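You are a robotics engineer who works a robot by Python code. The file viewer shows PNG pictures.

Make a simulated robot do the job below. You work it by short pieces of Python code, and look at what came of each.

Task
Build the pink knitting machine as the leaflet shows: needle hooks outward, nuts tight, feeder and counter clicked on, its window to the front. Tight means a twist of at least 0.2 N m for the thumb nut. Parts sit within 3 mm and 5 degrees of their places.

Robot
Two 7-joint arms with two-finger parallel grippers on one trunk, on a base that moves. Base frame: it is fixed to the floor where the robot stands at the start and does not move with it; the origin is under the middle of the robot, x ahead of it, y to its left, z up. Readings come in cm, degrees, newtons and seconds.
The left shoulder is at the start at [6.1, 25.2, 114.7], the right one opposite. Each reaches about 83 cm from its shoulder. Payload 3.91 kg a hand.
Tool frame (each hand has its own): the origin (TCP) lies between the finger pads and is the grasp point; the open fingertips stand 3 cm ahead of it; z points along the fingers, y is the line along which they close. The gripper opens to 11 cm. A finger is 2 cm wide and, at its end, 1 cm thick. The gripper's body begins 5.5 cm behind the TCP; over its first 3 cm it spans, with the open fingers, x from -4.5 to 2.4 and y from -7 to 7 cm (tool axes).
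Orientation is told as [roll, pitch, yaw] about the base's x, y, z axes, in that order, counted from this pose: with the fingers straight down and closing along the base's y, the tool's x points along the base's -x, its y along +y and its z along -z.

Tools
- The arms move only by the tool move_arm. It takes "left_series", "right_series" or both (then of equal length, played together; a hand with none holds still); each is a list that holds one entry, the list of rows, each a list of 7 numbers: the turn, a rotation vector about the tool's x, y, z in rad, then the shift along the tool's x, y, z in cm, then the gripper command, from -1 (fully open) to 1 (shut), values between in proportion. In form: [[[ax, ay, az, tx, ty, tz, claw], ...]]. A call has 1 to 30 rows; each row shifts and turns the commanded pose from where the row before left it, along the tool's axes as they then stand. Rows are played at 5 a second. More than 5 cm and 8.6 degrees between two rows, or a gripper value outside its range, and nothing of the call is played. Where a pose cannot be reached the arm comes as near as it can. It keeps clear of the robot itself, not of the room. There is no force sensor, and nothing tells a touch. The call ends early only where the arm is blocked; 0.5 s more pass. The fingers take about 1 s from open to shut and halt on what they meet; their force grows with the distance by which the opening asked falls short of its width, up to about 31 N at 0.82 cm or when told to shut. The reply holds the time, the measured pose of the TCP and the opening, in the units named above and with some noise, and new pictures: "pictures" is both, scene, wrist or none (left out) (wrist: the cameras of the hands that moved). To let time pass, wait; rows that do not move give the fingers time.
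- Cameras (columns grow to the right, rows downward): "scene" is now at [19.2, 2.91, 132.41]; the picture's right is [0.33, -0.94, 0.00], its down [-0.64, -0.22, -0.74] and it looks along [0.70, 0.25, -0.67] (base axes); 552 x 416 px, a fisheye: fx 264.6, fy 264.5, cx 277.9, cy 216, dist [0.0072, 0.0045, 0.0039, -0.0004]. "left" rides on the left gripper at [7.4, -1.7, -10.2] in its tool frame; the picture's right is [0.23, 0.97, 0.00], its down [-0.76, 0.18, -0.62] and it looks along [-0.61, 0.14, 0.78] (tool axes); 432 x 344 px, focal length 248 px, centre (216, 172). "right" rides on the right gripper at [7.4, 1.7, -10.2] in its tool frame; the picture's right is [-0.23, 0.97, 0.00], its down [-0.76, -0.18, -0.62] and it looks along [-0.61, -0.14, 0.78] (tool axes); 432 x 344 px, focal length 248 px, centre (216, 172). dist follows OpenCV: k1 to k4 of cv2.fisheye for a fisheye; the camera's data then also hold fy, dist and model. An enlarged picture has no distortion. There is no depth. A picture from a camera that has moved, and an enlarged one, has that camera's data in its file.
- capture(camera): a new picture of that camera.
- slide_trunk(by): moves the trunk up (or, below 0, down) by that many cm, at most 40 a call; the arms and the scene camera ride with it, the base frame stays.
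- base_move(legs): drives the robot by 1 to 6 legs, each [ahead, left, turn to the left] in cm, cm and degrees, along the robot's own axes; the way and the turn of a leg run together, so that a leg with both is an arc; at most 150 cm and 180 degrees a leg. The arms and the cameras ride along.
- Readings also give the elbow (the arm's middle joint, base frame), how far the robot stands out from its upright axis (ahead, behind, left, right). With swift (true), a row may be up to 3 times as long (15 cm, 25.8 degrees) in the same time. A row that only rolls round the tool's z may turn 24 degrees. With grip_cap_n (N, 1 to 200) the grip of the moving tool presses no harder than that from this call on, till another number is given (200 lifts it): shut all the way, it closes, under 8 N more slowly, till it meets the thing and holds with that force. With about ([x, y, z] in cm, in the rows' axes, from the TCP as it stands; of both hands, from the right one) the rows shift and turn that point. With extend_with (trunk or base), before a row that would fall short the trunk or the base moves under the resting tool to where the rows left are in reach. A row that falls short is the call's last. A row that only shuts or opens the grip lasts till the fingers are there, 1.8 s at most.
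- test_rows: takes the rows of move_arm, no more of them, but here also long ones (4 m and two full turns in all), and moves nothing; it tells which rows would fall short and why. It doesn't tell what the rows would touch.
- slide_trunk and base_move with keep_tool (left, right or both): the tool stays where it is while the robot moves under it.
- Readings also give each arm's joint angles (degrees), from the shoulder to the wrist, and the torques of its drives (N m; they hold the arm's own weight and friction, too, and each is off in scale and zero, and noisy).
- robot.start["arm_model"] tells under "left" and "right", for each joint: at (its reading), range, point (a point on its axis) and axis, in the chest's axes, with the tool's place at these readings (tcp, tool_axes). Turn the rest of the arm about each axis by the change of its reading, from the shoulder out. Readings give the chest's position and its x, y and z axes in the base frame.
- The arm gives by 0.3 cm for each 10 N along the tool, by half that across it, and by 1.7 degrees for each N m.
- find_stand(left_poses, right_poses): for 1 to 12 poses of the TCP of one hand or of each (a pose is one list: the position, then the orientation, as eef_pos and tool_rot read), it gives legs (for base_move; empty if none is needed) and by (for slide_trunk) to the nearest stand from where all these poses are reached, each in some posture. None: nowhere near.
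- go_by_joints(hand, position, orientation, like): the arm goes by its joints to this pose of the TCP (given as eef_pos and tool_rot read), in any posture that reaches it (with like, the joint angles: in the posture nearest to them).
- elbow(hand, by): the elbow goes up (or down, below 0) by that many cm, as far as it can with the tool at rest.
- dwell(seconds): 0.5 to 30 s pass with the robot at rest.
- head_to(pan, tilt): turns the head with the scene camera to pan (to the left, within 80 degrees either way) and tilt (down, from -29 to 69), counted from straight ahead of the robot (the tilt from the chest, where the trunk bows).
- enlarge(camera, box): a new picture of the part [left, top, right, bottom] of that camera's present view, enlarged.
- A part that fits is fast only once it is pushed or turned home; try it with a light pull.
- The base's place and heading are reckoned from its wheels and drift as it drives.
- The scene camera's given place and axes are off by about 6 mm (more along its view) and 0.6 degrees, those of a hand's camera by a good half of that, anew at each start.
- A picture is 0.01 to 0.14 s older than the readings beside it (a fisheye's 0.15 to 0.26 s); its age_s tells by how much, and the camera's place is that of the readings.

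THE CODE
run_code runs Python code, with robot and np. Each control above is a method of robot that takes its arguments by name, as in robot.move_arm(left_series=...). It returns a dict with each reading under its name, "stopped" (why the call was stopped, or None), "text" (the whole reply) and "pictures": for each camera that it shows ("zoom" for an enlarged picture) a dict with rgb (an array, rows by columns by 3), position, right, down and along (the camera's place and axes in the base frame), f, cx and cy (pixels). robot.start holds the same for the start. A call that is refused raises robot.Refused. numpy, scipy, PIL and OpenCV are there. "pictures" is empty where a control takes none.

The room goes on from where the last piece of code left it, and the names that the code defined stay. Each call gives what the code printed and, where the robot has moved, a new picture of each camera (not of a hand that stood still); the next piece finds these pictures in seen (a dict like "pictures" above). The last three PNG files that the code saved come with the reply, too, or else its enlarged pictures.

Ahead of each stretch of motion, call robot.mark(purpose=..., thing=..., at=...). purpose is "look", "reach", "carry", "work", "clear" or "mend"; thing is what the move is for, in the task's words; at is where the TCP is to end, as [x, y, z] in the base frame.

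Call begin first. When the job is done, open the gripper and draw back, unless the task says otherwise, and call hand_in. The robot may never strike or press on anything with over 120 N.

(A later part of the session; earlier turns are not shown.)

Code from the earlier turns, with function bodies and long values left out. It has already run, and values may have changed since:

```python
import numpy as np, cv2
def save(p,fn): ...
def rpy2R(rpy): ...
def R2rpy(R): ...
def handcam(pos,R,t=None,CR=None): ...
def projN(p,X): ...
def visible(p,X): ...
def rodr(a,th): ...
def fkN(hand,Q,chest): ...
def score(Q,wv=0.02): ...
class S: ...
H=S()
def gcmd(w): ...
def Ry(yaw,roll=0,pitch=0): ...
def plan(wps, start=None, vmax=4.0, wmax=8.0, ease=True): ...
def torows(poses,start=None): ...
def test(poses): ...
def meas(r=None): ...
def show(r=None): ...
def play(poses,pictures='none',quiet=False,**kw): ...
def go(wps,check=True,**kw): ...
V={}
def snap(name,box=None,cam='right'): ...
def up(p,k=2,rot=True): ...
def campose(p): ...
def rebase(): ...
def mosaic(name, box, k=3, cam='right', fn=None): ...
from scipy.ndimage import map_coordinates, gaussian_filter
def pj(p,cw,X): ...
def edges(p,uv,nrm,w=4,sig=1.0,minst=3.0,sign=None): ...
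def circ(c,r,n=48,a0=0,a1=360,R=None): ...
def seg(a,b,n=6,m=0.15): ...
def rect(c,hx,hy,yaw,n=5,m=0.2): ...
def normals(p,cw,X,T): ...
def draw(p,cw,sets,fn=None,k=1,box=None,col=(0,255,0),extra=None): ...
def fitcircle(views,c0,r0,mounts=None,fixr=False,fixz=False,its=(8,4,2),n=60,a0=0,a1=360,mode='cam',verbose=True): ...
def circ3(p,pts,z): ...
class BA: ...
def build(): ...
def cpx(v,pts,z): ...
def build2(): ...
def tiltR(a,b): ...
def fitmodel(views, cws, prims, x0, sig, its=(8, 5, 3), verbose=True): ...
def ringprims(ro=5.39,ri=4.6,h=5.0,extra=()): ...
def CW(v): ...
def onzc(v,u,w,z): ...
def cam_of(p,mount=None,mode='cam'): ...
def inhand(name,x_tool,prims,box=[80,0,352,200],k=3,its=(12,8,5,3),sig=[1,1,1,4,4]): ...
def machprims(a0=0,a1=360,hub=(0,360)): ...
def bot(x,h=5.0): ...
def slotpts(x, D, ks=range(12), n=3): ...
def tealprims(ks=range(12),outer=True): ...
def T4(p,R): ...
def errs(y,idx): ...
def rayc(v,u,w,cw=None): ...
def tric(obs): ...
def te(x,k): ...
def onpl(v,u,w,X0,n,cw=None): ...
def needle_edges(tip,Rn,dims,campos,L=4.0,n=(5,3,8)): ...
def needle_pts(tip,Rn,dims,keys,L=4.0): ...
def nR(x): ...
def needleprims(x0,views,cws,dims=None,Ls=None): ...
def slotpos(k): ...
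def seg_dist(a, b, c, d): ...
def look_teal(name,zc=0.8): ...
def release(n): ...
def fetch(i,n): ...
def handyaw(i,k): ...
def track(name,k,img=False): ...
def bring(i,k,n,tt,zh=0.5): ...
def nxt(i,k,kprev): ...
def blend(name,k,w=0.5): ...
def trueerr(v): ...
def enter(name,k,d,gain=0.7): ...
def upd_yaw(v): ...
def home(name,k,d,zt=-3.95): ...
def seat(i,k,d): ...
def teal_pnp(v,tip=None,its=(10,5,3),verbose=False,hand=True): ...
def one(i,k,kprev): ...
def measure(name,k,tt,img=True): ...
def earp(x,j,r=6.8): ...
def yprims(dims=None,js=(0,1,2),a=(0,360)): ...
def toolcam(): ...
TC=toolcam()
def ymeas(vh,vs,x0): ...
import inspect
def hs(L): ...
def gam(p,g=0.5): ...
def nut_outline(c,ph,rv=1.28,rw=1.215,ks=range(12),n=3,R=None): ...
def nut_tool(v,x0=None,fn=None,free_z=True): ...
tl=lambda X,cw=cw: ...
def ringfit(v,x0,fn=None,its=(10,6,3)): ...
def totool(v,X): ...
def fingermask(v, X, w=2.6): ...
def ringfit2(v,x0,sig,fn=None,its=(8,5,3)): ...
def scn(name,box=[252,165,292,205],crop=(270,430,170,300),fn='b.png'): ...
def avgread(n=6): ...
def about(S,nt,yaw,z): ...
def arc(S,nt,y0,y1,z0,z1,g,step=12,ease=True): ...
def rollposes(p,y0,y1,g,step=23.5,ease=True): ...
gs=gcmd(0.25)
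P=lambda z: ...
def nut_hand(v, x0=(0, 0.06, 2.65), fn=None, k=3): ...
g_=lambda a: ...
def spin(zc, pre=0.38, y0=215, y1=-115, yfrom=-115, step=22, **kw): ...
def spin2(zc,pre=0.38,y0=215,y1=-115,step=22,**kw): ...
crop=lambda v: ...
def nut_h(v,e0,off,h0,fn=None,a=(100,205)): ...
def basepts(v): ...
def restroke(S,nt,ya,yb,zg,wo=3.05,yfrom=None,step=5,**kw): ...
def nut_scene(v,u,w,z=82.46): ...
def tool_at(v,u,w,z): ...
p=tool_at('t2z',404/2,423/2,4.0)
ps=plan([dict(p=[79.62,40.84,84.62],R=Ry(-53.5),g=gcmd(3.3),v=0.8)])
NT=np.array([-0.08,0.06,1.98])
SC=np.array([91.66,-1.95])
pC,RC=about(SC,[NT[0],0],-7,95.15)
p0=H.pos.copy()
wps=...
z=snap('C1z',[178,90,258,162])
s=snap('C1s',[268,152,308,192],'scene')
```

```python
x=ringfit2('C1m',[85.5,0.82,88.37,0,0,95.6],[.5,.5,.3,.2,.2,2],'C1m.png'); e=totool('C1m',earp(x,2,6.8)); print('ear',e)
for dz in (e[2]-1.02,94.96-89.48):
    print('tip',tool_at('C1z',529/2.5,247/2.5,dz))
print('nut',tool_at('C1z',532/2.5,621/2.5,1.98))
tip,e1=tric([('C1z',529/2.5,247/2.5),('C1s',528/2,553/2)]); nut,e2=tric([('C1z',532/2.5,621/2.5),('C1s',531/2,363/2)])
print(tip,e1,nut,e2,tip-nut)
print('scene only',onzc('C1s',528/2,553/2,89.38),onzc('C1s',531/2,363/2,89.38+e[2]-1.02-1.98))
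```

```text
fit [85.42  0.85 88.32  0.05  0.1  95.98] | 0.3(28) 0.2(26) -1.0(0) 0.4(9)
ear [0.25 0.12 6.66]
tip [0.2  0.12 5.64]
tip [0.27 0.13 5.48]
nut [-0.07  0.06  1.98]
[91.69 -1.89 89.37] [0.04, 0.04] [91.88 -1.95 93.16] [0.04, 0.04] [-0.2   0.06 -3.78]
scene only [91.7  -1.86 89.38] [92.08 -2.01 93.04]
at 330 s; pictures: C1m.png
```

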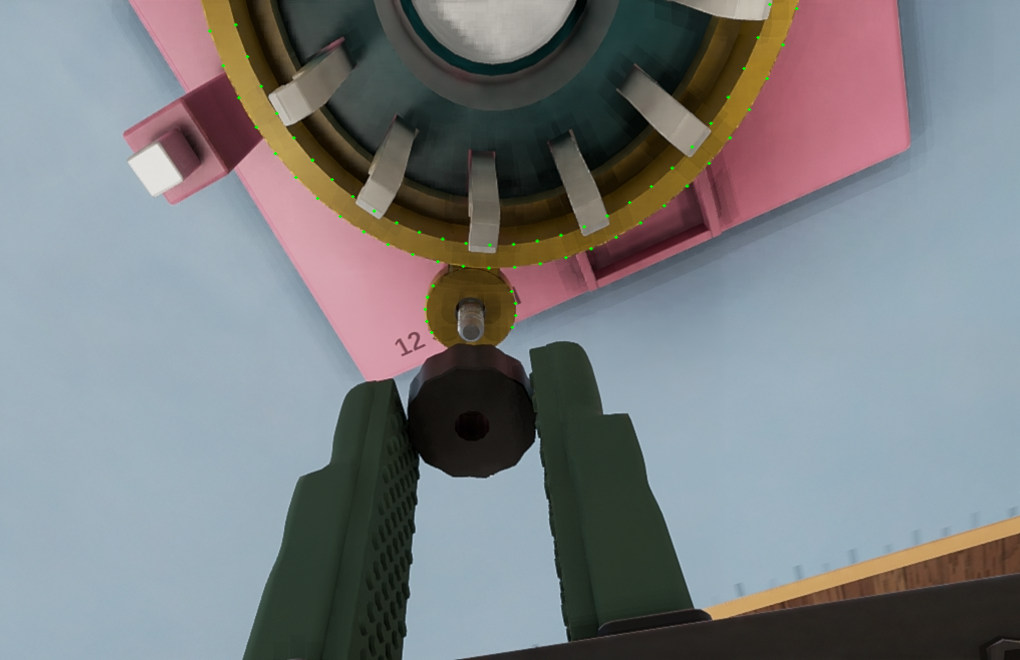

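```python
r=go([dict(p=H.pos+[-0.17,0.06,-2.0],v=0.7)])
m=mosaic('C2m',[60,0,400,220],3)
x=ringfit2('C2m',[85.42,0.85,88.32,0,0,95.9],[.5,.5,.1,.1,.1,0.3],'C2m.png'); e=totool('C2m',earp(x,2,6.8)); print('ear',e)
z=snap('C2z',[178,90,258,162]); save(up(gam(z),2.5,False),'a.png')
s=snap('C2s',[268,152,308,192],'scene'); save(cv2.resize(gam(s)['rgb'][190:350,190:350],None,fx=5,fy=5,interpolation=cv2.INTER_CUBIC),'b.png')
```

```text
t 331.3 pos [91.66 -1.88 93.14] rot [0.0, 0.2, -6.9] grip 2.51 | err [ 0.25  0.   -0.01] [0.02 0.2  0.1 ]
   q [103.2, 72.9, -78.9, 73.9, 86.8, -88.7, 35.2] elbow [63.29, -13.52, 113.12] tq [12.89, 4.19, 8.24, 0.31, -0.08, 0.04, 0.03] 
fit [85.46  0.87 88.35  0.01  0.01 95.9 ] | 0.3(29) 0.2(25) -1.0(0)
ear [0.   0.08 4.76]
at 331 s; pictures: scene, right, C2m.png, a.png, b.png
```

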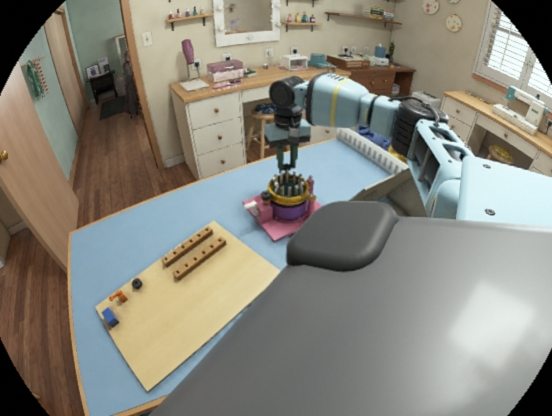

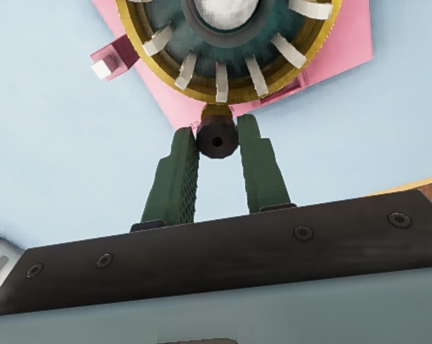

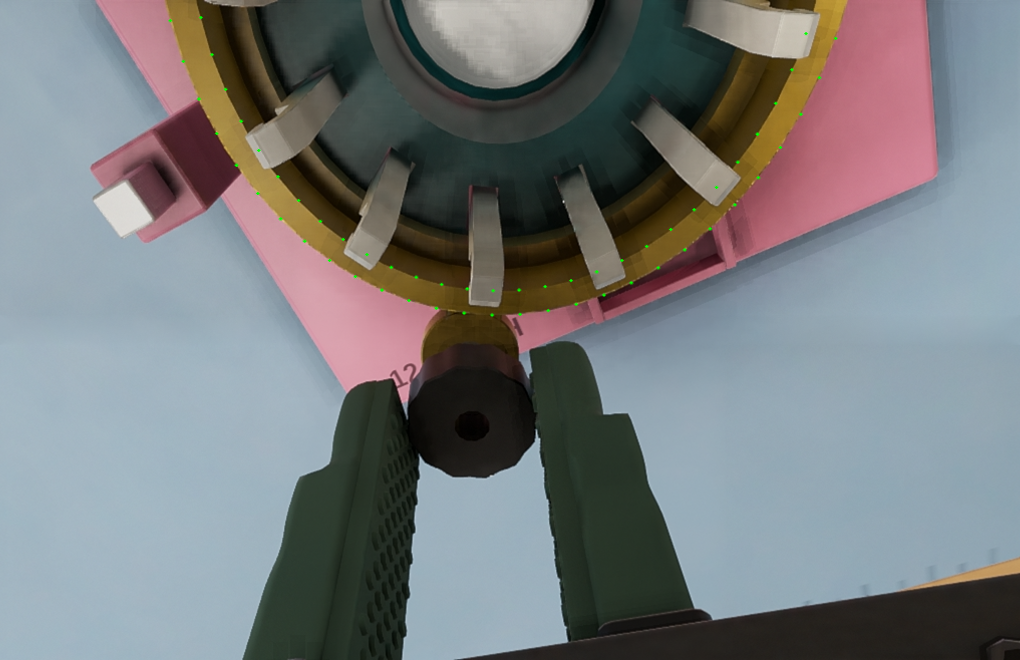

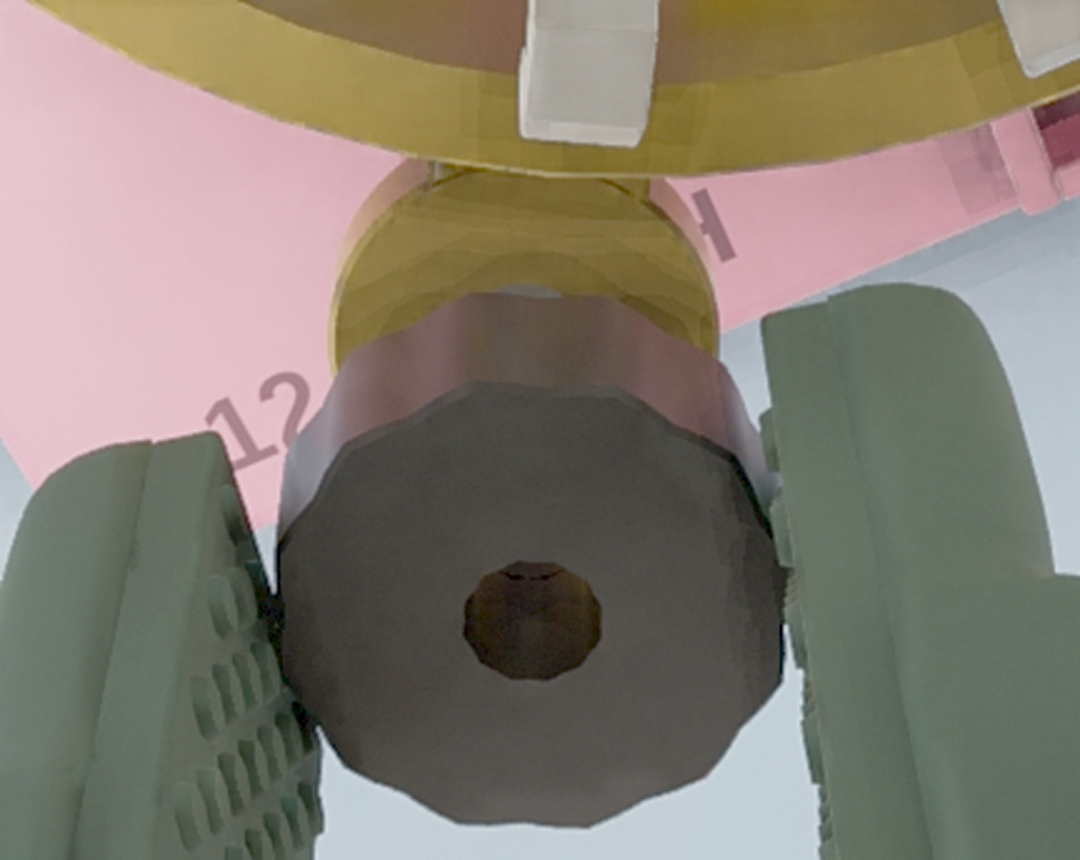

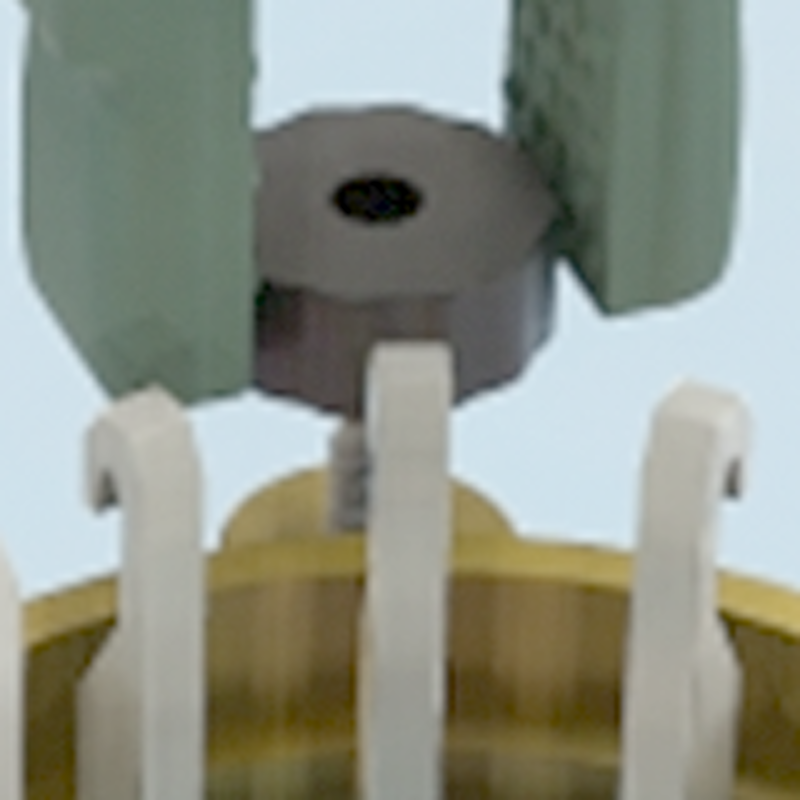

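```python
z0=H.pos[2]
r=go([dict(p=H.pos+[0,0,-0.85],v=0.2)])
m=mosaic('C3m',[60,0,400,220],3)
x=ringfit2('C3m',[85.46,0.87,88.35,0,0,95.9],[.5,.5,.15,.1,.1,0.3],'C3m.png'); e=totool('C3m',earp(x,2,6.8)); print('ear',e)
z=snap('C3z',[178,90,258,162]); save(up(gam(z),2,False),'a.png')
```

```text
t 332.7 pos [91.58 -1.91 92.14] rot [0.1, 0.1, -6.9] grip 2.51 | err [ 0.17 -0.03 -0.16] [0.11 0.09 0.1 ]
   q [102.1, 72.9, -79.0, 73.8, 86.8, -87.4, 35.1] elbow [63.18, -13.61, 112.7] tq [12.37, 4.38, 8.02, -0.33, -0.04, -0.03, -0.02] 
fit [85.45  0.98 88.29  0.01  0.02 95.9 ] | 0.4(26) 0.3(24) -1.0(0)
ear [-0.04  0.14  3.84]
at 333 s; pictures: scene, right, C3m.png, a.png
```

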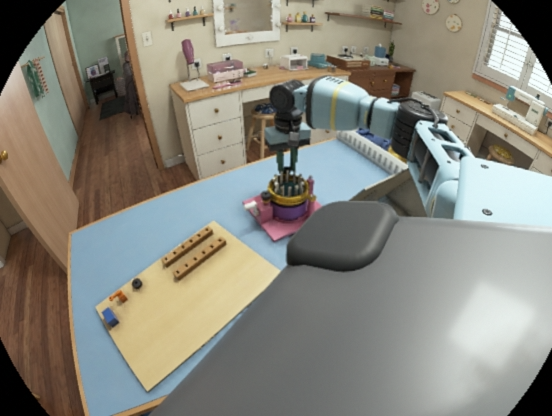

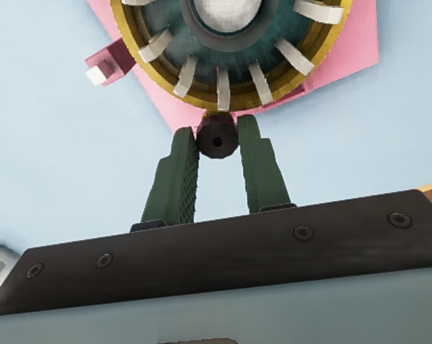

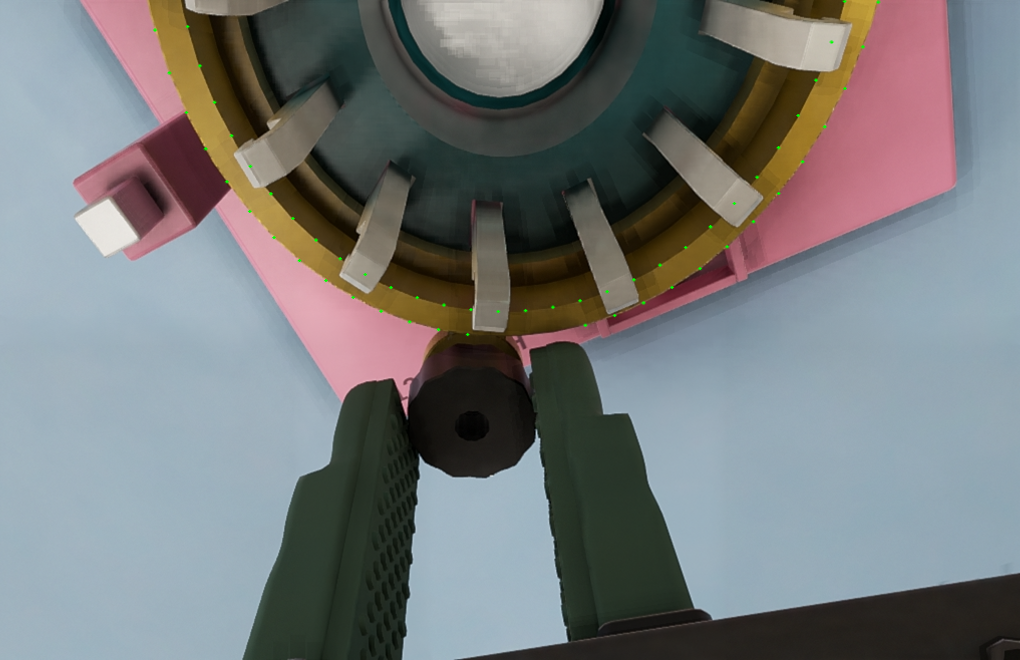

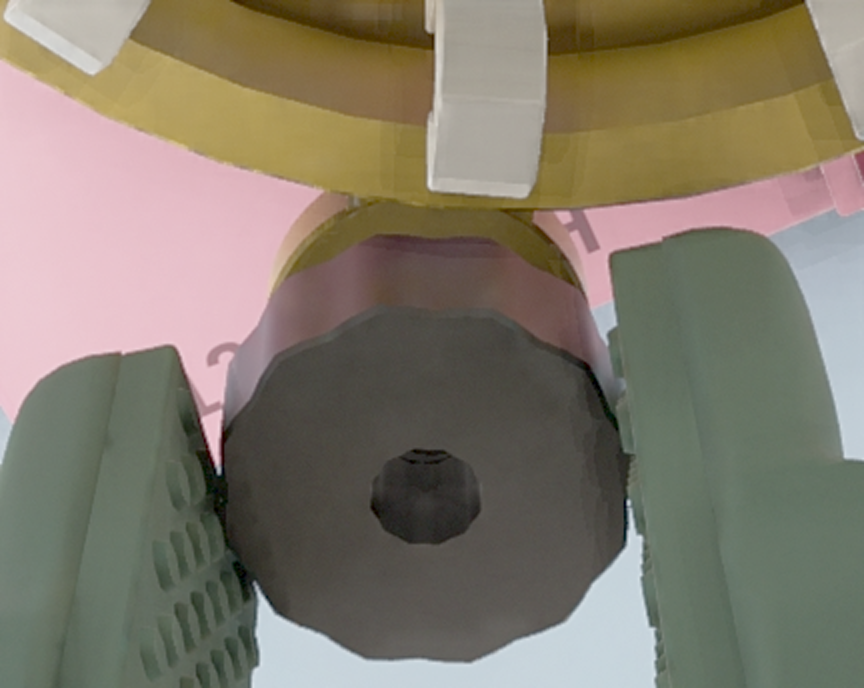

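```python
nt=np.array([-0.08,0.0]); SC=(H.pos+H.R@np.array([*nt,0]))[:2]+[0.02,0.02]; z1=H.pos[2]-0.36; print(SC,z1)
robot.mark(purpose='work',thing='thumb nut',at=[float(SC[0]),float(SC[1]),92.0])
r=play([(*about(SC,nt,-7,z1+0.22),1.0),(*about(SC,nt,-7,z1+0.08),1.0),(*about(SC,nt,-8,z1),1.0)]+arc(SC,nt,-8,-43,z1,z1,1.0,step=8,ease=False))
m=mosaic('C4m',[0,0,340,220],3)
x=ringfit2('C4m',[85.45,0.9,88.32,0,0,95.9],[.5,.5,.2,.1,.1,0.3],'C4m.png'); e=totool('C4m',earp(x,2,6.8)); print('ear',e)
z=snap('C4z',[178,100,258,172]); y=nut_tool('C4z',x0=[-0.08,0.06,1.98,0],fn='a.png')
```

```text
[91.51 -1.87] 91.94000000000001
t 334.7 pos [91.65 -1.75 91.97] rot [-0.1, -0.3, -43.1] grip 2.5 | err [0.2  0.07 0.03] [-0.28 -0.15 -0.1 ]
   q [106.7, 73.2, -85.2, 74.2, 88.4, -85.9, 71.7] elbow [63.15, -13.4, 113.64] tq [10.91, 1.52, 7.33, 0.56, 0.44, -0.24, 0.03] 
fit [85.48  0.97 88.37  0.02 -0.01 95.9 ] | 0.4(25) 0.2(27) -1.0(0)
ear [-0.    0.11  3.51]
nut in tool [-0.14  0.05  1.81 23.88] score 0.57
at 335 s; pictures: scene, right, C4m.png, a.png
```

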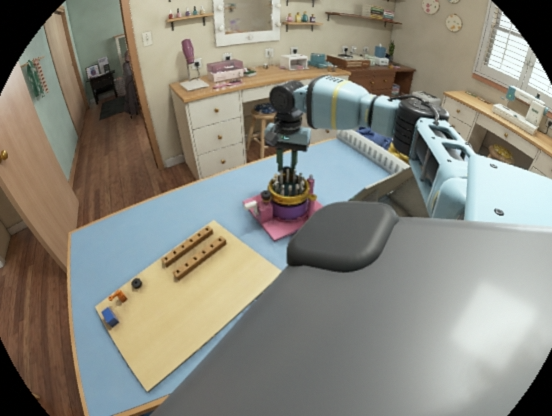

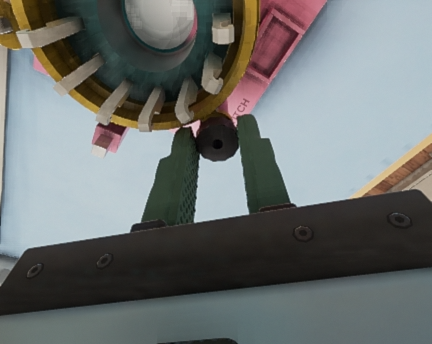

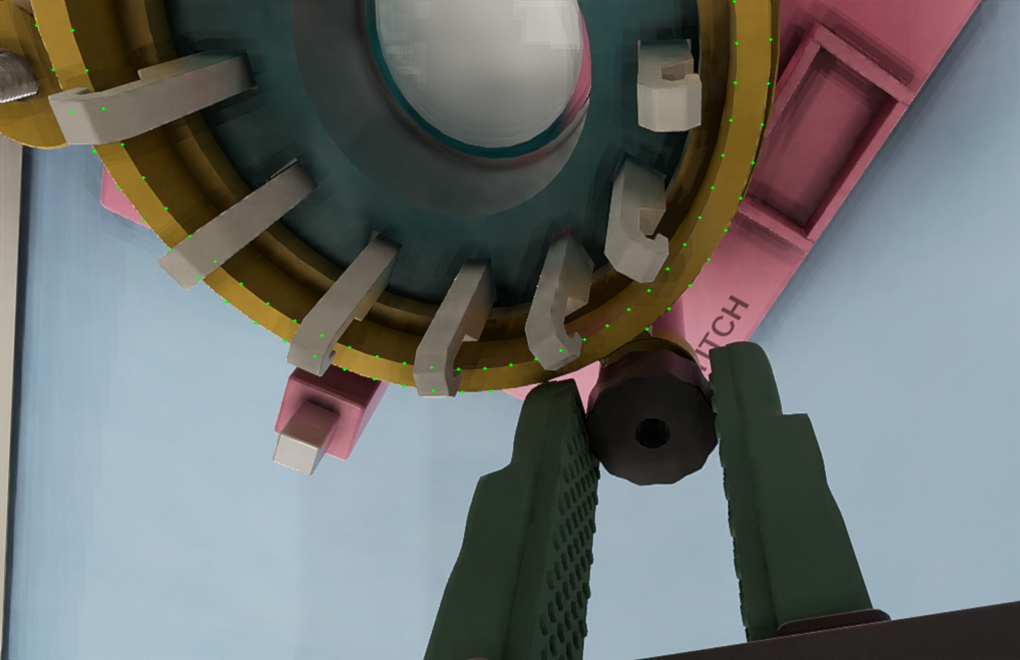

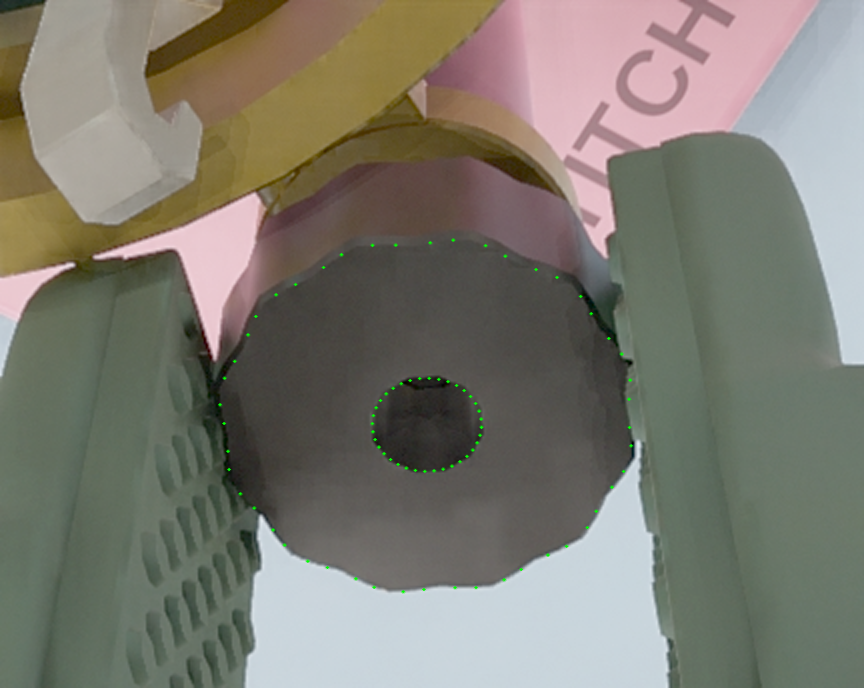

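```python
s=snap('C4s',[268,152,308,192],'scene'); 
cr=lambda v:cv2.resize(gam(V[v])['rgb'][190:350,190:350],None,fx=5,fy=5,interpolation=cv2.INTER_CUBIC)
save(hs([cr('C2s'),cr('C4s')]),'b.png')
z=snap('C4y',[181,112,253,169]); save(hs([up(gam(V['t2c'],0.4),2,False),up(gam(z,0.4),2,False)]),'a.png')
```

```text
at 335 s; pictures: b.png, a.png
```

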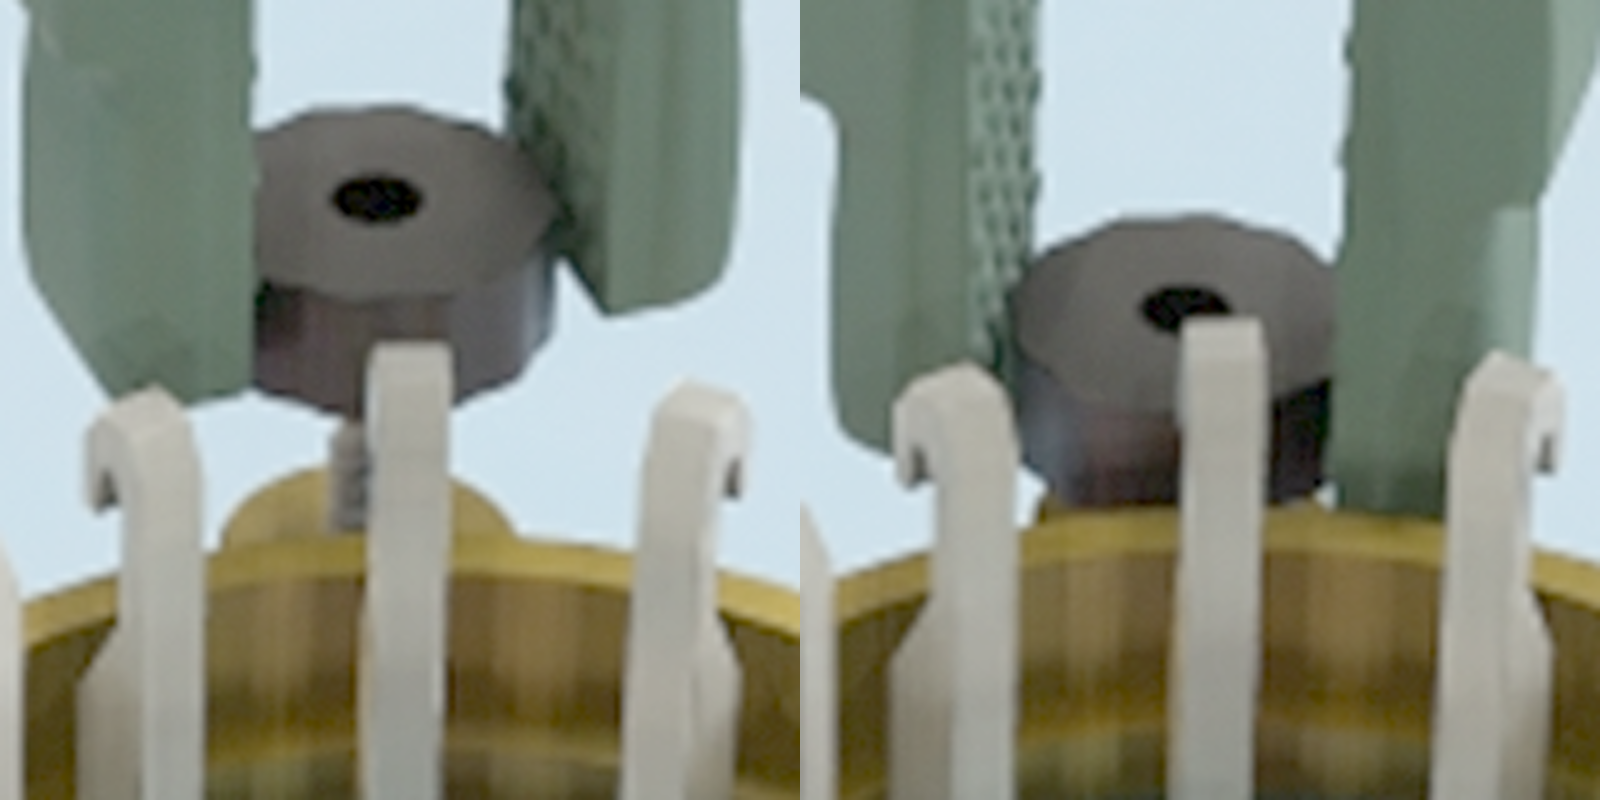

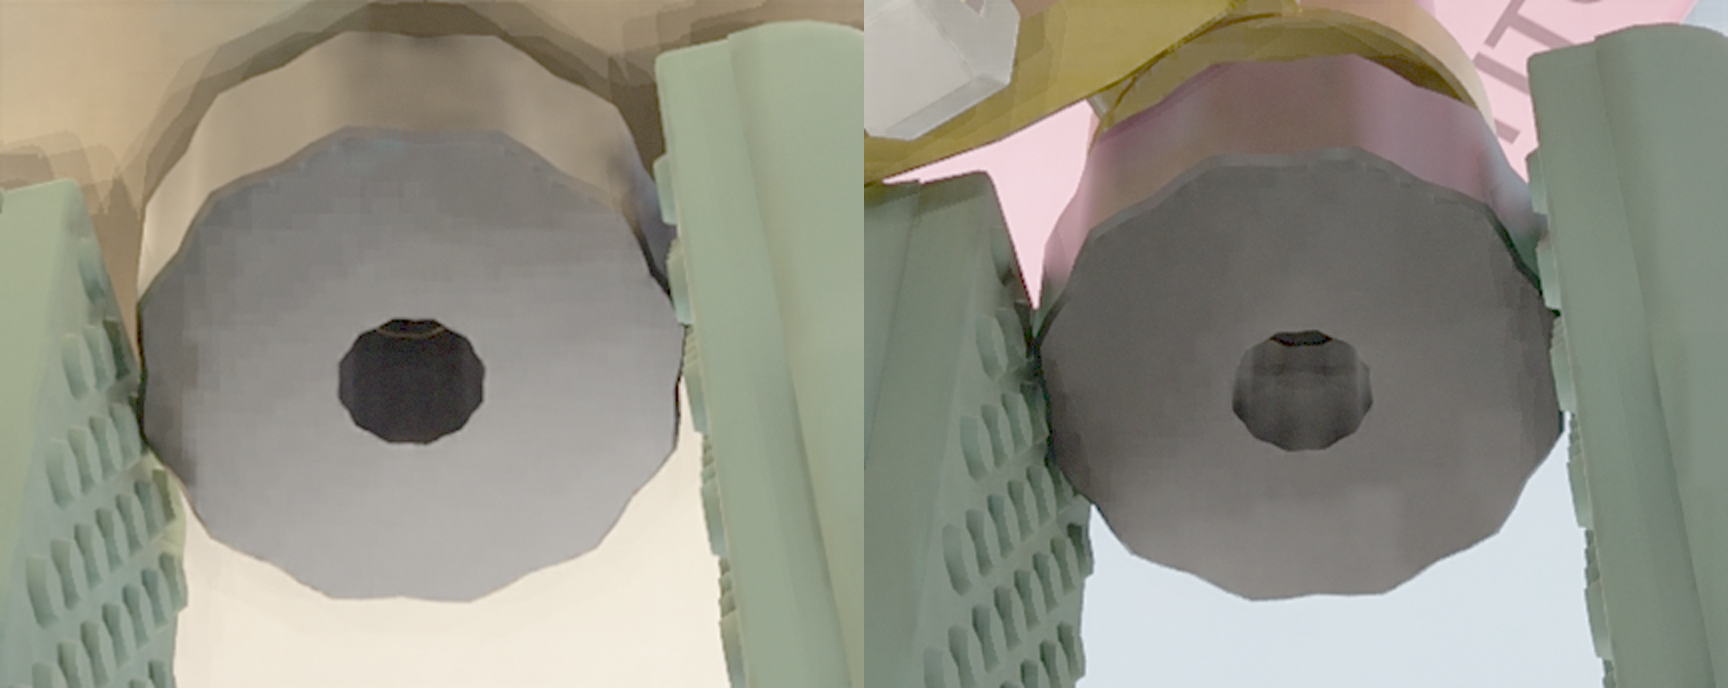

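```python
def hgauge(v,fn=None,x0=(0,0.06)):
    # height of the nut's top over the ear, from the front edges of nut and ear (fingertips on the nut)
    g=v+'g'; V[g]=gam(V[v]); im=np.asarray(V[g]['rgb']).astype(float)
    yel=gaussian_filter(im[...,1]-im[...,2],1.0)
    u=int(pj(V[g],TC,np.array([x0[0]+1.1,x0[1]-0.25,4.3]))[0][0]); return yel,u
AX=np.array([91.56,-1.87]); zc=92.9
p0,R0=H.pos.copy(),H.R.copy()
ps=[(p0+[0,0,0.1],R0,gcmd(2.7)),(p0+[0,0,0.15],R0,gcmd(2.95)),(p0+[0,0,0.3],R0,gcmd(2.95)),(p0+[0,0,0.9],Ry(-42),gcmd(2.95)),(P(zc+0.45),Ry(-40),gcmd(2.6)),(P(zc+0.45),Ry(-34),gcmd(1.4)),(P(zc+0.35),Ry(-26),gs)]
ps+=rollposes(P(zc+0.35),-26,194,gs)+[(P(zc-0.05),Ry(194),gs),(P(zc-0.38),Ry(194),gs),(P(zc-0.38),Ry(194),gs)]
print(test(ps))
r=play(ps); snap('C5z',[178,90,258,162])
r=spin2(zc,y0=194,y1=-138); snap('C6z',[178,90,258,162])
save(hs([up(gam(V[k]),2,False) for k in ['C5z','C6z']]),'a.png')
```

```text
every row is in reach
Traceback (most recent call last):
  File "code149", line 11, in <module>
    r=play(ps); snap('C5z',[178,90,258,162])
  File "code24", line 43, in play
    r=robot.move_arm(right_series=[torows(part)],pictures=pictures,**kw)
Refused: row 4 steps farther than a row can; nothing moved
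at 335 s; pictures: scene
```

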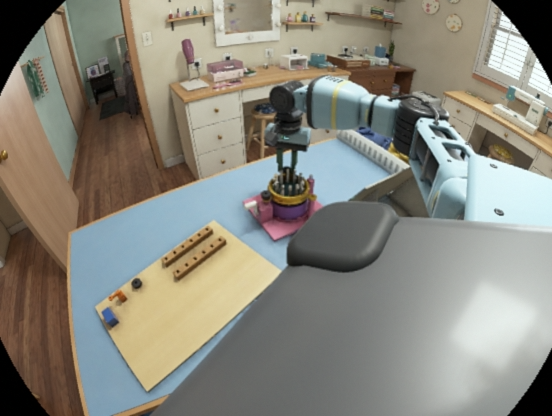

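```python
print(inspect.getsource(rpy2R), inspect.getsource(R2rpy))
R0=np.diag([-1.,1.,-1.])
print(np.abs(Ry(-43)-H.R).max(), H.pos)
```

```text
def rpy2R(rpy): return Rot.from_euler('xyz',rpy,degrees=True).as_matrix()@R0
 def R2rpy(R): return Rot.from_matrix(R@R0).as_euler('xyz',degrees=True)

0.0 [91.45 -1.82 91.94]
at 335 s; pictures: none, as the robot has not moved
```

```python
pa,Ra=H.pos.copy(),H.R.copy()
ps=[(pa+[0,0,0.1],Ra,gcmd(2.7)),(pa+[0,0,0.15],Ra,gcmd(2.95)),(pa+[0,0,0.3],Ra,gcmd(2.95)),(pa+[0,0,0.9],Ry(-42),gcmd(2.95)),(P(zc+0.45),Ry(-40),gcmd(2.6)),(P(zc+0.45),Ry(-34),gcmd(1.4)),(P(zc+0.35),Ry(-26),gs)]
ps+=rollposes(P(zc+0.35),-26,194,gs)+[(P(zc-0.05),Ry(194),gs),(P(zc-0.38),Ry(194),gs),(P(zc-0.38),Ry(194),gs)]
print(test(ps))
r=play(ps); snap('C5z',[178,90,258,162])
r=spin2(zc,y0=194,y1=-138); snap('C6z',[178,90,258,162])
save(hs([up(gam(V[k]),2,False) for k in ['C5z','C6z']]),'a.png')
```

```text
every row is in reach
t 339.8 pos [91.65 -1.84 92.88] rot [0.0, 0.0, -165.7] grip 0.32 | err [0.09 0.03 0.36] [0.  0.  0.3]
   q [106.9, 73.2, -83.8, 73.7, 88.2, -87.3, -166.2] elbow [63.41, -13.62, 113.57] tq [9.26, 0.94, 5.83, -0.18, 0.07, 0.07, -0.04] 
t 343.6 pos [91.63 -1.82 92.74] rot [0.3, 0.1, -137.9] grip 0.27 | err [0.07 0.05 0.22] [-0.16 -0.28  0.1 ]
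   q [103.7, 72.9, -80.3, 73.7, 87.0, -87.7, 166.1] elbow [63.18, -13.75, 113.22] tq [11.0, 1.25, 6.9, 0.06, 0.28, 0.22, 0.04]
at 344 s; pictures: scene, right, a.png
```

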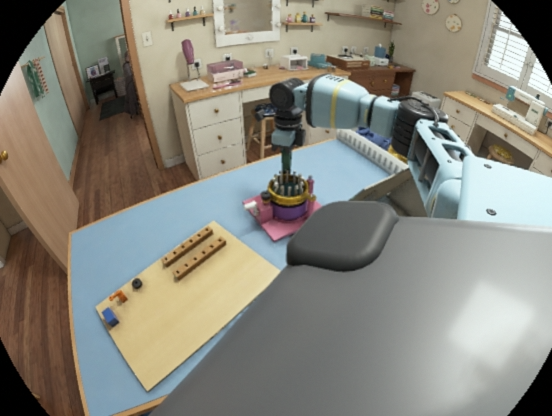

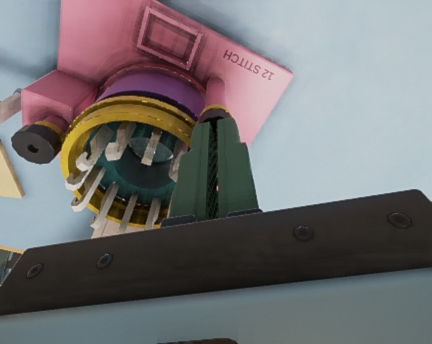

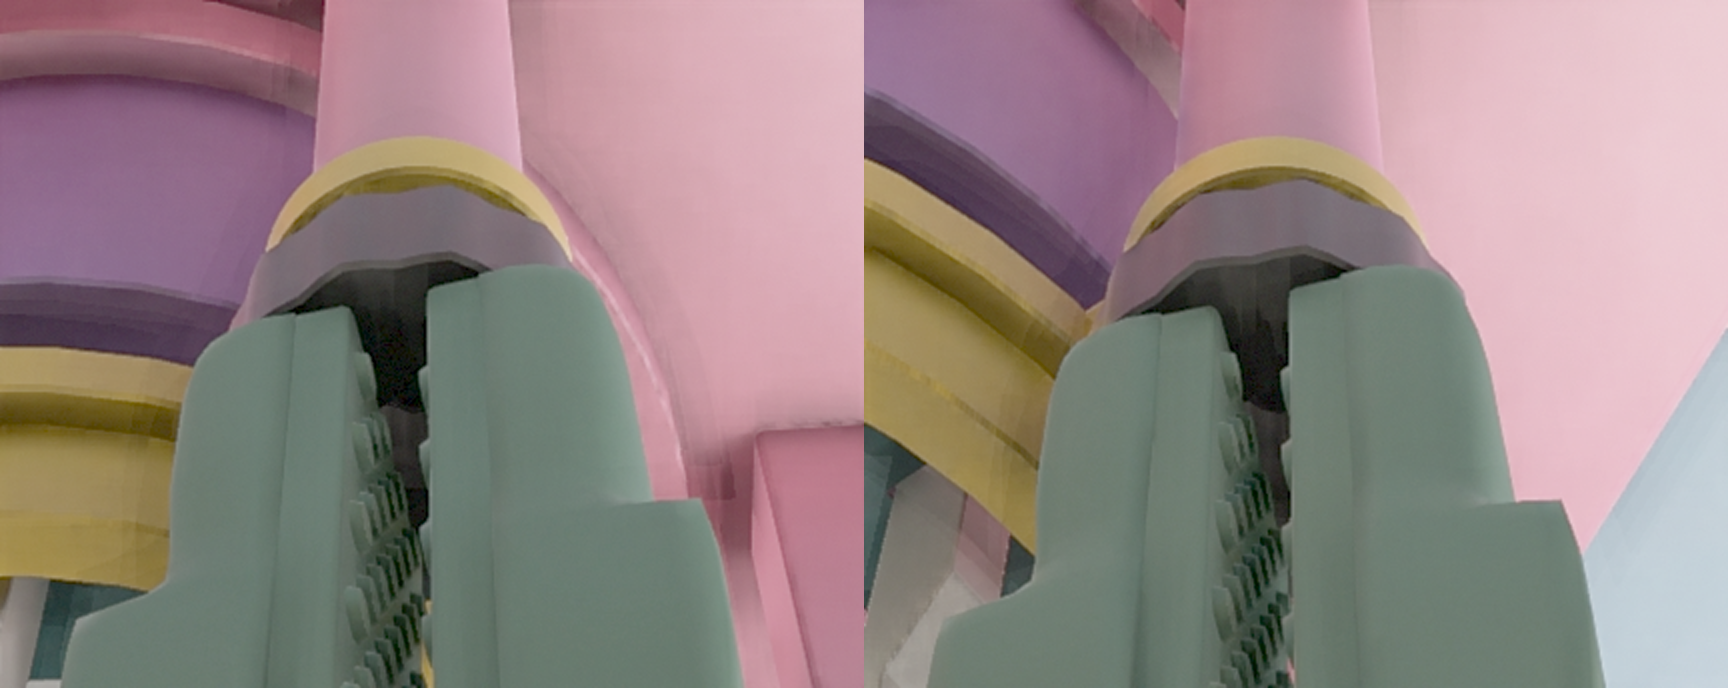

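```python
zc=92.8; AX=np.array([91.58,-1.86])
for i in range(3):
    spin(zc,y0=194,yfrom=-138,quiet=True); spin2(zc,y0=194,y1=-138); zc-=0.09
    snap('C%dz'%(7+i),[178,90,258,162])
save(hs([cv2.resize(gam(V['C%dz'%k])['rgb'][40:260,110:310],None,fx=2.4,fy=2.4,interpolation=cv2.INTER_CUBIC) for k in (6,7,8,9)]),'a.png')
for k in (5,6,7,8,9): _=nut_hand('C%dz'%k,x0=(-0.05,0.15,2.65))
```

```text
t 351.8 pos [91.74 -1.82 92.71] rot [0.1, 0.2, -137.8] grip 0.33 | err [0.16 0.04 0.29] [ 0.06 -0.22  0.2 ]
   q [102.9, 72.9, -79.2, 73.7, 86.8, -87.9, 166.0] elbow [63.33, -13.97, 113.32] tq [10.3, 2.67, 6.68, 0.09, 0.14, 0.17, -0.01] 
t 359.9 pos [91.66 -1.88 92.62] rot [0.0, 0.2, -137.9] grip 0.34 | err [ 0.08 -0.02  0.29] [ 0.13 -0.15  0.1 ]
   q [105.8, 73.2, -82.6, 73.8, 87.9, -87.2, 166.1] elbow [63.2, -13.53, 113.24] tq [9.7, 1.68, 5.79, -0.35, 0.1, 0.06, -0.08] 
t 367.9 pos [91.76 -1.78 92.51] rot [0.1, 0.0, -138.0] grip 0.36 | err [0.18 0.08 0.27] [-0.07 -0.07 -0.  ]
   q [104.5, 73.1, -80.5, 73.8, 87.2, -87.8, 166.0] elbow [63.43, -13.62, 112.6] tq [9.93, 2.78, 6.37, -0.25, -0.33, 0.7, -0.03] 
C5z [-0.02  0.02 21.08 -0.08  0.01  1.75] 2.17
C6z [ 0.01  0.01 24.07 -0.07 -0.03  1.75] 1.57
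C7z [ 0.01  0.06 17.47 -0.13 -0.    1.75] 1.66
C8z [ 0.02  0.04 16.15 -0.16 -0.03  1.75] 1.42
C9z [-0.01  0.03 22.7  -0.2  -0.05  1.75] 1.93
at 368 s; pictures: scene, a.png
```

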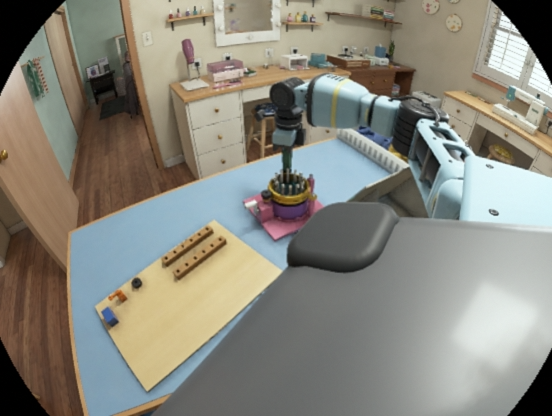

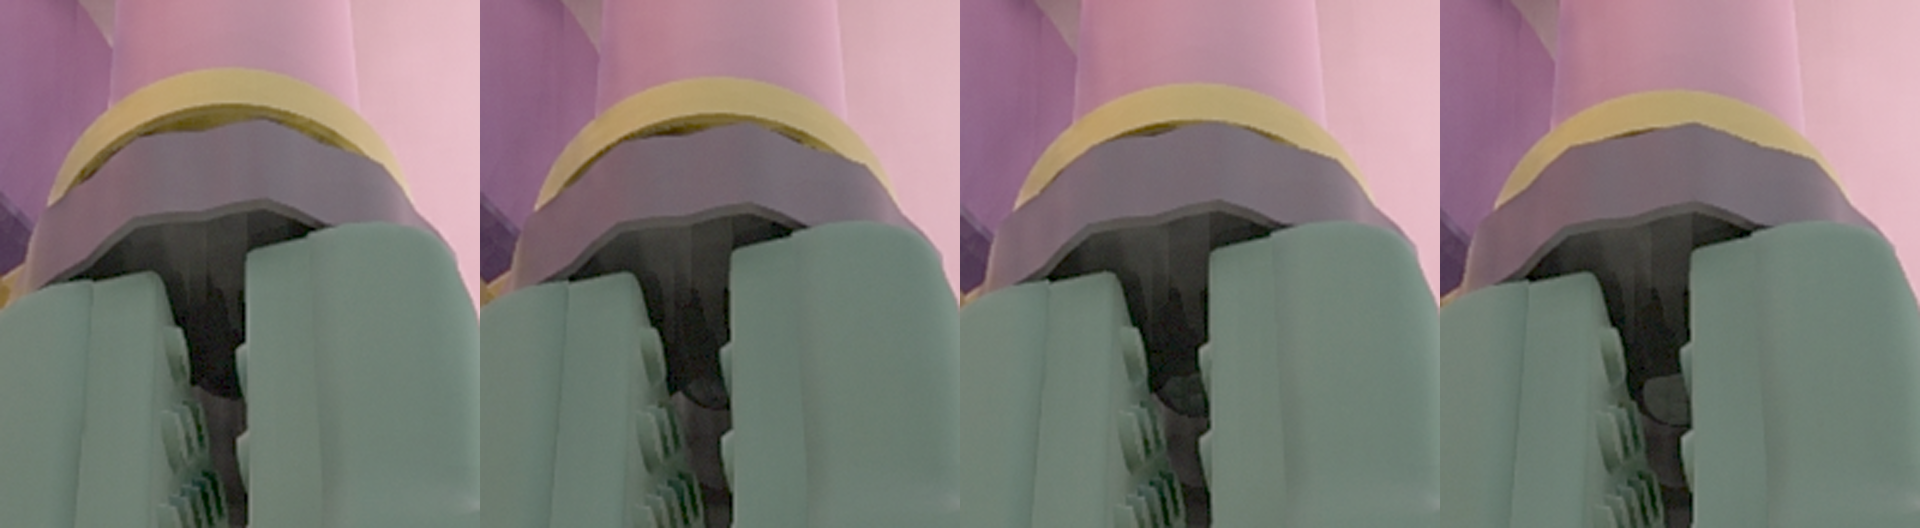

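```python
zc=92.6; SCx=np.array([91.56,-1.86]); ntg=np.array([0.3,0.0]); zg=91.95
def to_grip(S,ntg,yfrom,ye,zc,zg,wo=3.1):
    ps=[(P(zc+0.05),Ry(yfrom),gs),(P(zc+0.45),Ry(yfrom),gs)]
    y1=ye-40
    if y1-yfrom>1: ps+=rollposes(P(zc+0.45),yfrom,y1,gs,ease=False)
    else: y1=yfrom
    for s,w in zip(np.arange(1,6)/5,[1.0,1.9,2.7,wo,wo]):
        ps.append((*about(S,ntg*s,y1+(ye-y1)*s,zc+0.45),gcmd(w)))
    ps+=[(*about(S,ntg,ye,z),gcmd(wo)) for z in (zc+0.2,zc-0.2,(zc-0.2+zg)/2,zg)]
    return ps
ps=to_grip(SCx,ntg,-138,-1,zc,zg); print(test(ps))
r=play(ps)
z=snap('C10z',[178,95,258,167]); y=nut_tool('C10z',x0=[0.3,0.06,1.95,8],fn='a.png')
```

```text
every row is in reach
t 371.3 pos [92.05 -1.67 91.92] rot [-0.1, -0.4, -1.1] grip 3.11 | err [ 0.19  0.2  -0.03] [-0.11 -0.4  -0.1 ]
   q [104.8, 72.6, -82.6, 73.0, 87.6, -86.1, 29.0] elbow [63.16, -13.49, 113.1] tq [12.19, 2.89, 8.14, -0.34, -0.09, -0.02, -0.05] 
nut in tool [ 0.45 -0.    2.    3.18] score 0.41
at 371 s; pictures: scene, right, a.png
```

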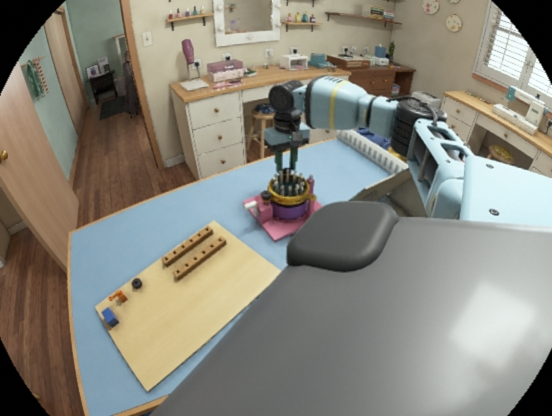

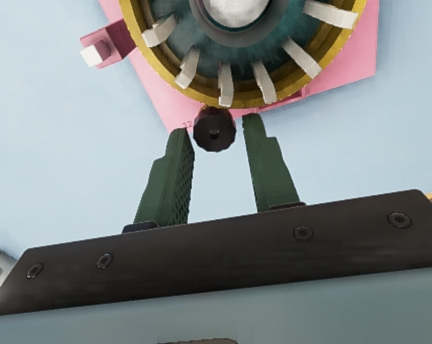

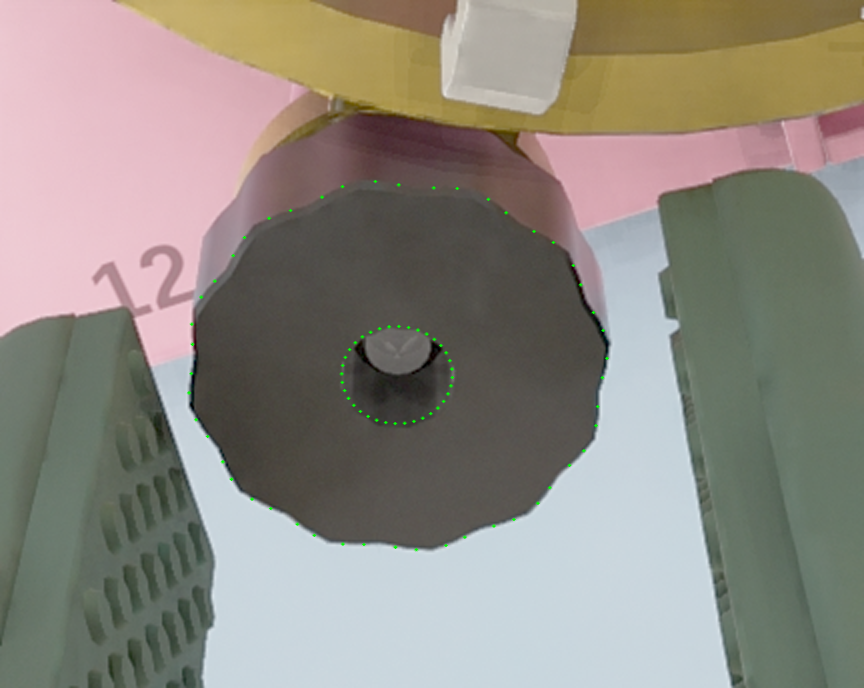

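```python
SCx=SCx+[-0.1,-0.04]; ntg=np.array([0.37,0.0])
ps=[(*about(SCx,ntg,-1,zg),gcmd(2.8)),(*about(SCx,ntg,-1,zg),1.0)]
ya=-1
for k,yb in enumerate((-18,-35,-52)):
    r=play(ps+arc(SCx,ntg,ya,yb,zg,zg,1.0,step=5.7,ease=False),grip_cap_n=200); ps=[]; ya=yb
    z=snap('C1%dz'%(k+1),[178,95,258,167]); y=nut_tool('C1%dz'%(k+1),x0=[0.37,0.06,1.95,8],fn='a.png')
```

```text
t 372.9 pos [92.   -1.94 91.85] rot [0.0, 0.2, -18.2] grip 2.39 | err [ 0.19  0.07 -0.1 ] [ 0.06  0.19 -0.2 ]
   q [103.9, 72.4, -81.4, 72.2, 87.7, -86.7, 45.5] elbow [63.63, -13.68, 112.96] tq [11.99, 3.38, 7.58, -1.32, -0.44, 0.15, 0.05] 
nut in tool [0.26 0.06 2.15 3.14] score 0.51
t 373.9 pos [91.87 -2.01 91.84] rot [0.0, -0.2, -35.3] grip 2.39 | err [ 0.11  0.1  -0.11] [-0.12 -0.16 -0.3 ]
   q [103.0, 72.8, -80.4, 73.0, 87.0, -86.7, 62.9] elbow [63.41, -13.6, 112.69] tq [10.84, 4.52, 7.21, -0.06, -0.13, -0.33, -0.01] 
nut in tool [0.24 0.05 2.17 3.  ] score 0.56
t 374.8 pos [91.79 -2.1  92.  ] rot [0.1, -0.1, -52.1] grip 2.39 | err [0.1  0.09 0.05] [-0.02 -0.14 -0.1 ]
   q [102.1, 72.9, -79.2, 73.2, 86.7, -86.9, 79.8] elbow [62.97, -13.68, 112.77] tq [10.6, 4.69, 7.13, -1.22, -0.22, -0.61, 0.02] 
nut in tool [0.41 0.09 1.91 3.09] score 0.37
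at 375 s; pictures: scene, right, a.png
```

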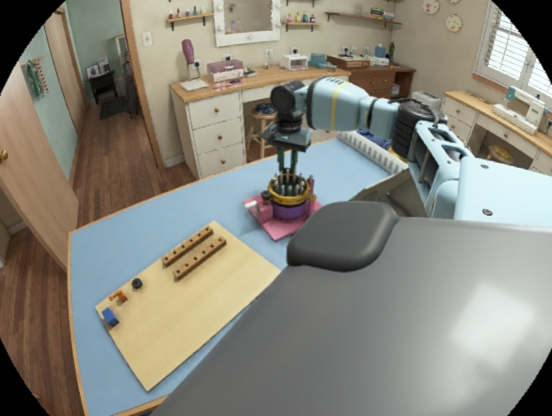

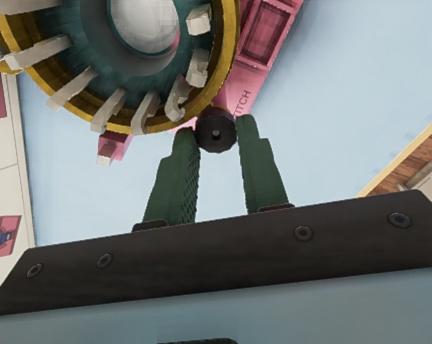

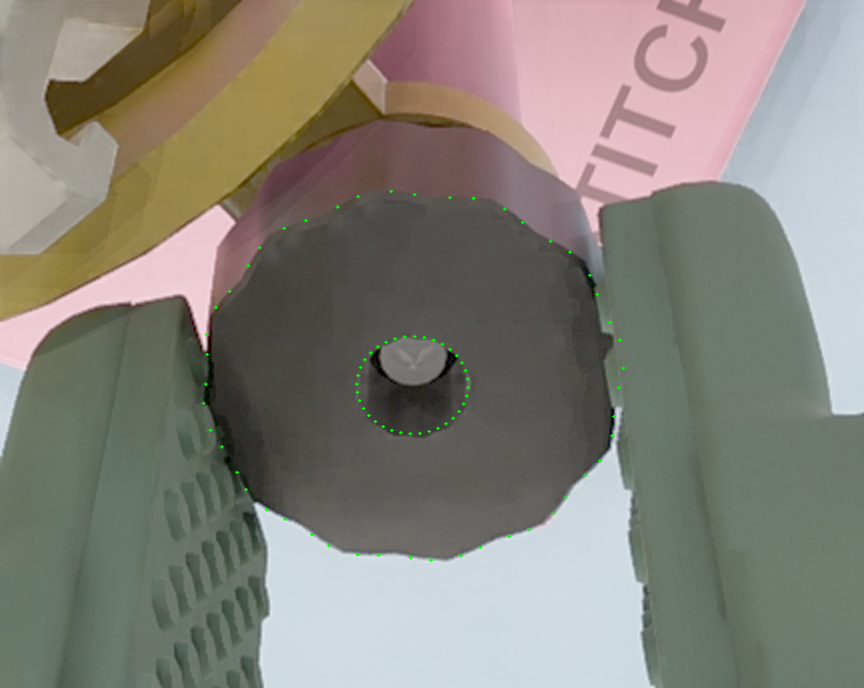

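```python
r=restroke(SCx,ntg,1,-26,zg,yfrom=-52,step=6.8)
z=snap('C14z',[178,95,258,167]); y=nut_tool('C14z',x0=[0.37,0.06,1.95,8])
r=play(arc(SCx,ntg,-26,-53,zg,zg,1.0,step=6.8,ease=False))
z=snap('C15z',[178,95,258,167]); y=nut_tool('C15z',x0=[0.37,0.06,1.95,8],fn='a.png')
```

```text
t 378.8 pos [92.01 -2.04 91.69] rot [0.0, -0.1, -26.2] grip 2.48 | err [ 0.22  0.02 -0.26] [-0.04 -0.09 -0.2 ]
   q [105.3, 72.8, -82.9, 72.8, 87.9, -86.4, 53.8] elbow [63.5, -13.72, 112.9] tq [13.89, 2.61, 9.71, 0.01, 0.01, 0.31, 0.08] 
nut in tool [ 0.48  0.09  1.79 -3.54] score 0.3
t 380.0 pos [91.81 -2.34 91.79] rot [0.1, 0.0, -52.8] grip 2.48 | err [ 0.13 -0.14 -0.16] [ 0.06 -0.08  0.2 ]
   q [104.0, 73.0, -81.1, 73.1, 87.4, -86.8, 80.2] elbow [63.25, -13.69, 112.69] tq [14.38, 2.16, 9.52, -0.45, -0.05, 0.28, 0.14] 
nut in tool [ 0.48  0.09  1.78 -3.7 ] score 0.34
at 380 s; pictures: scene, a.png
```

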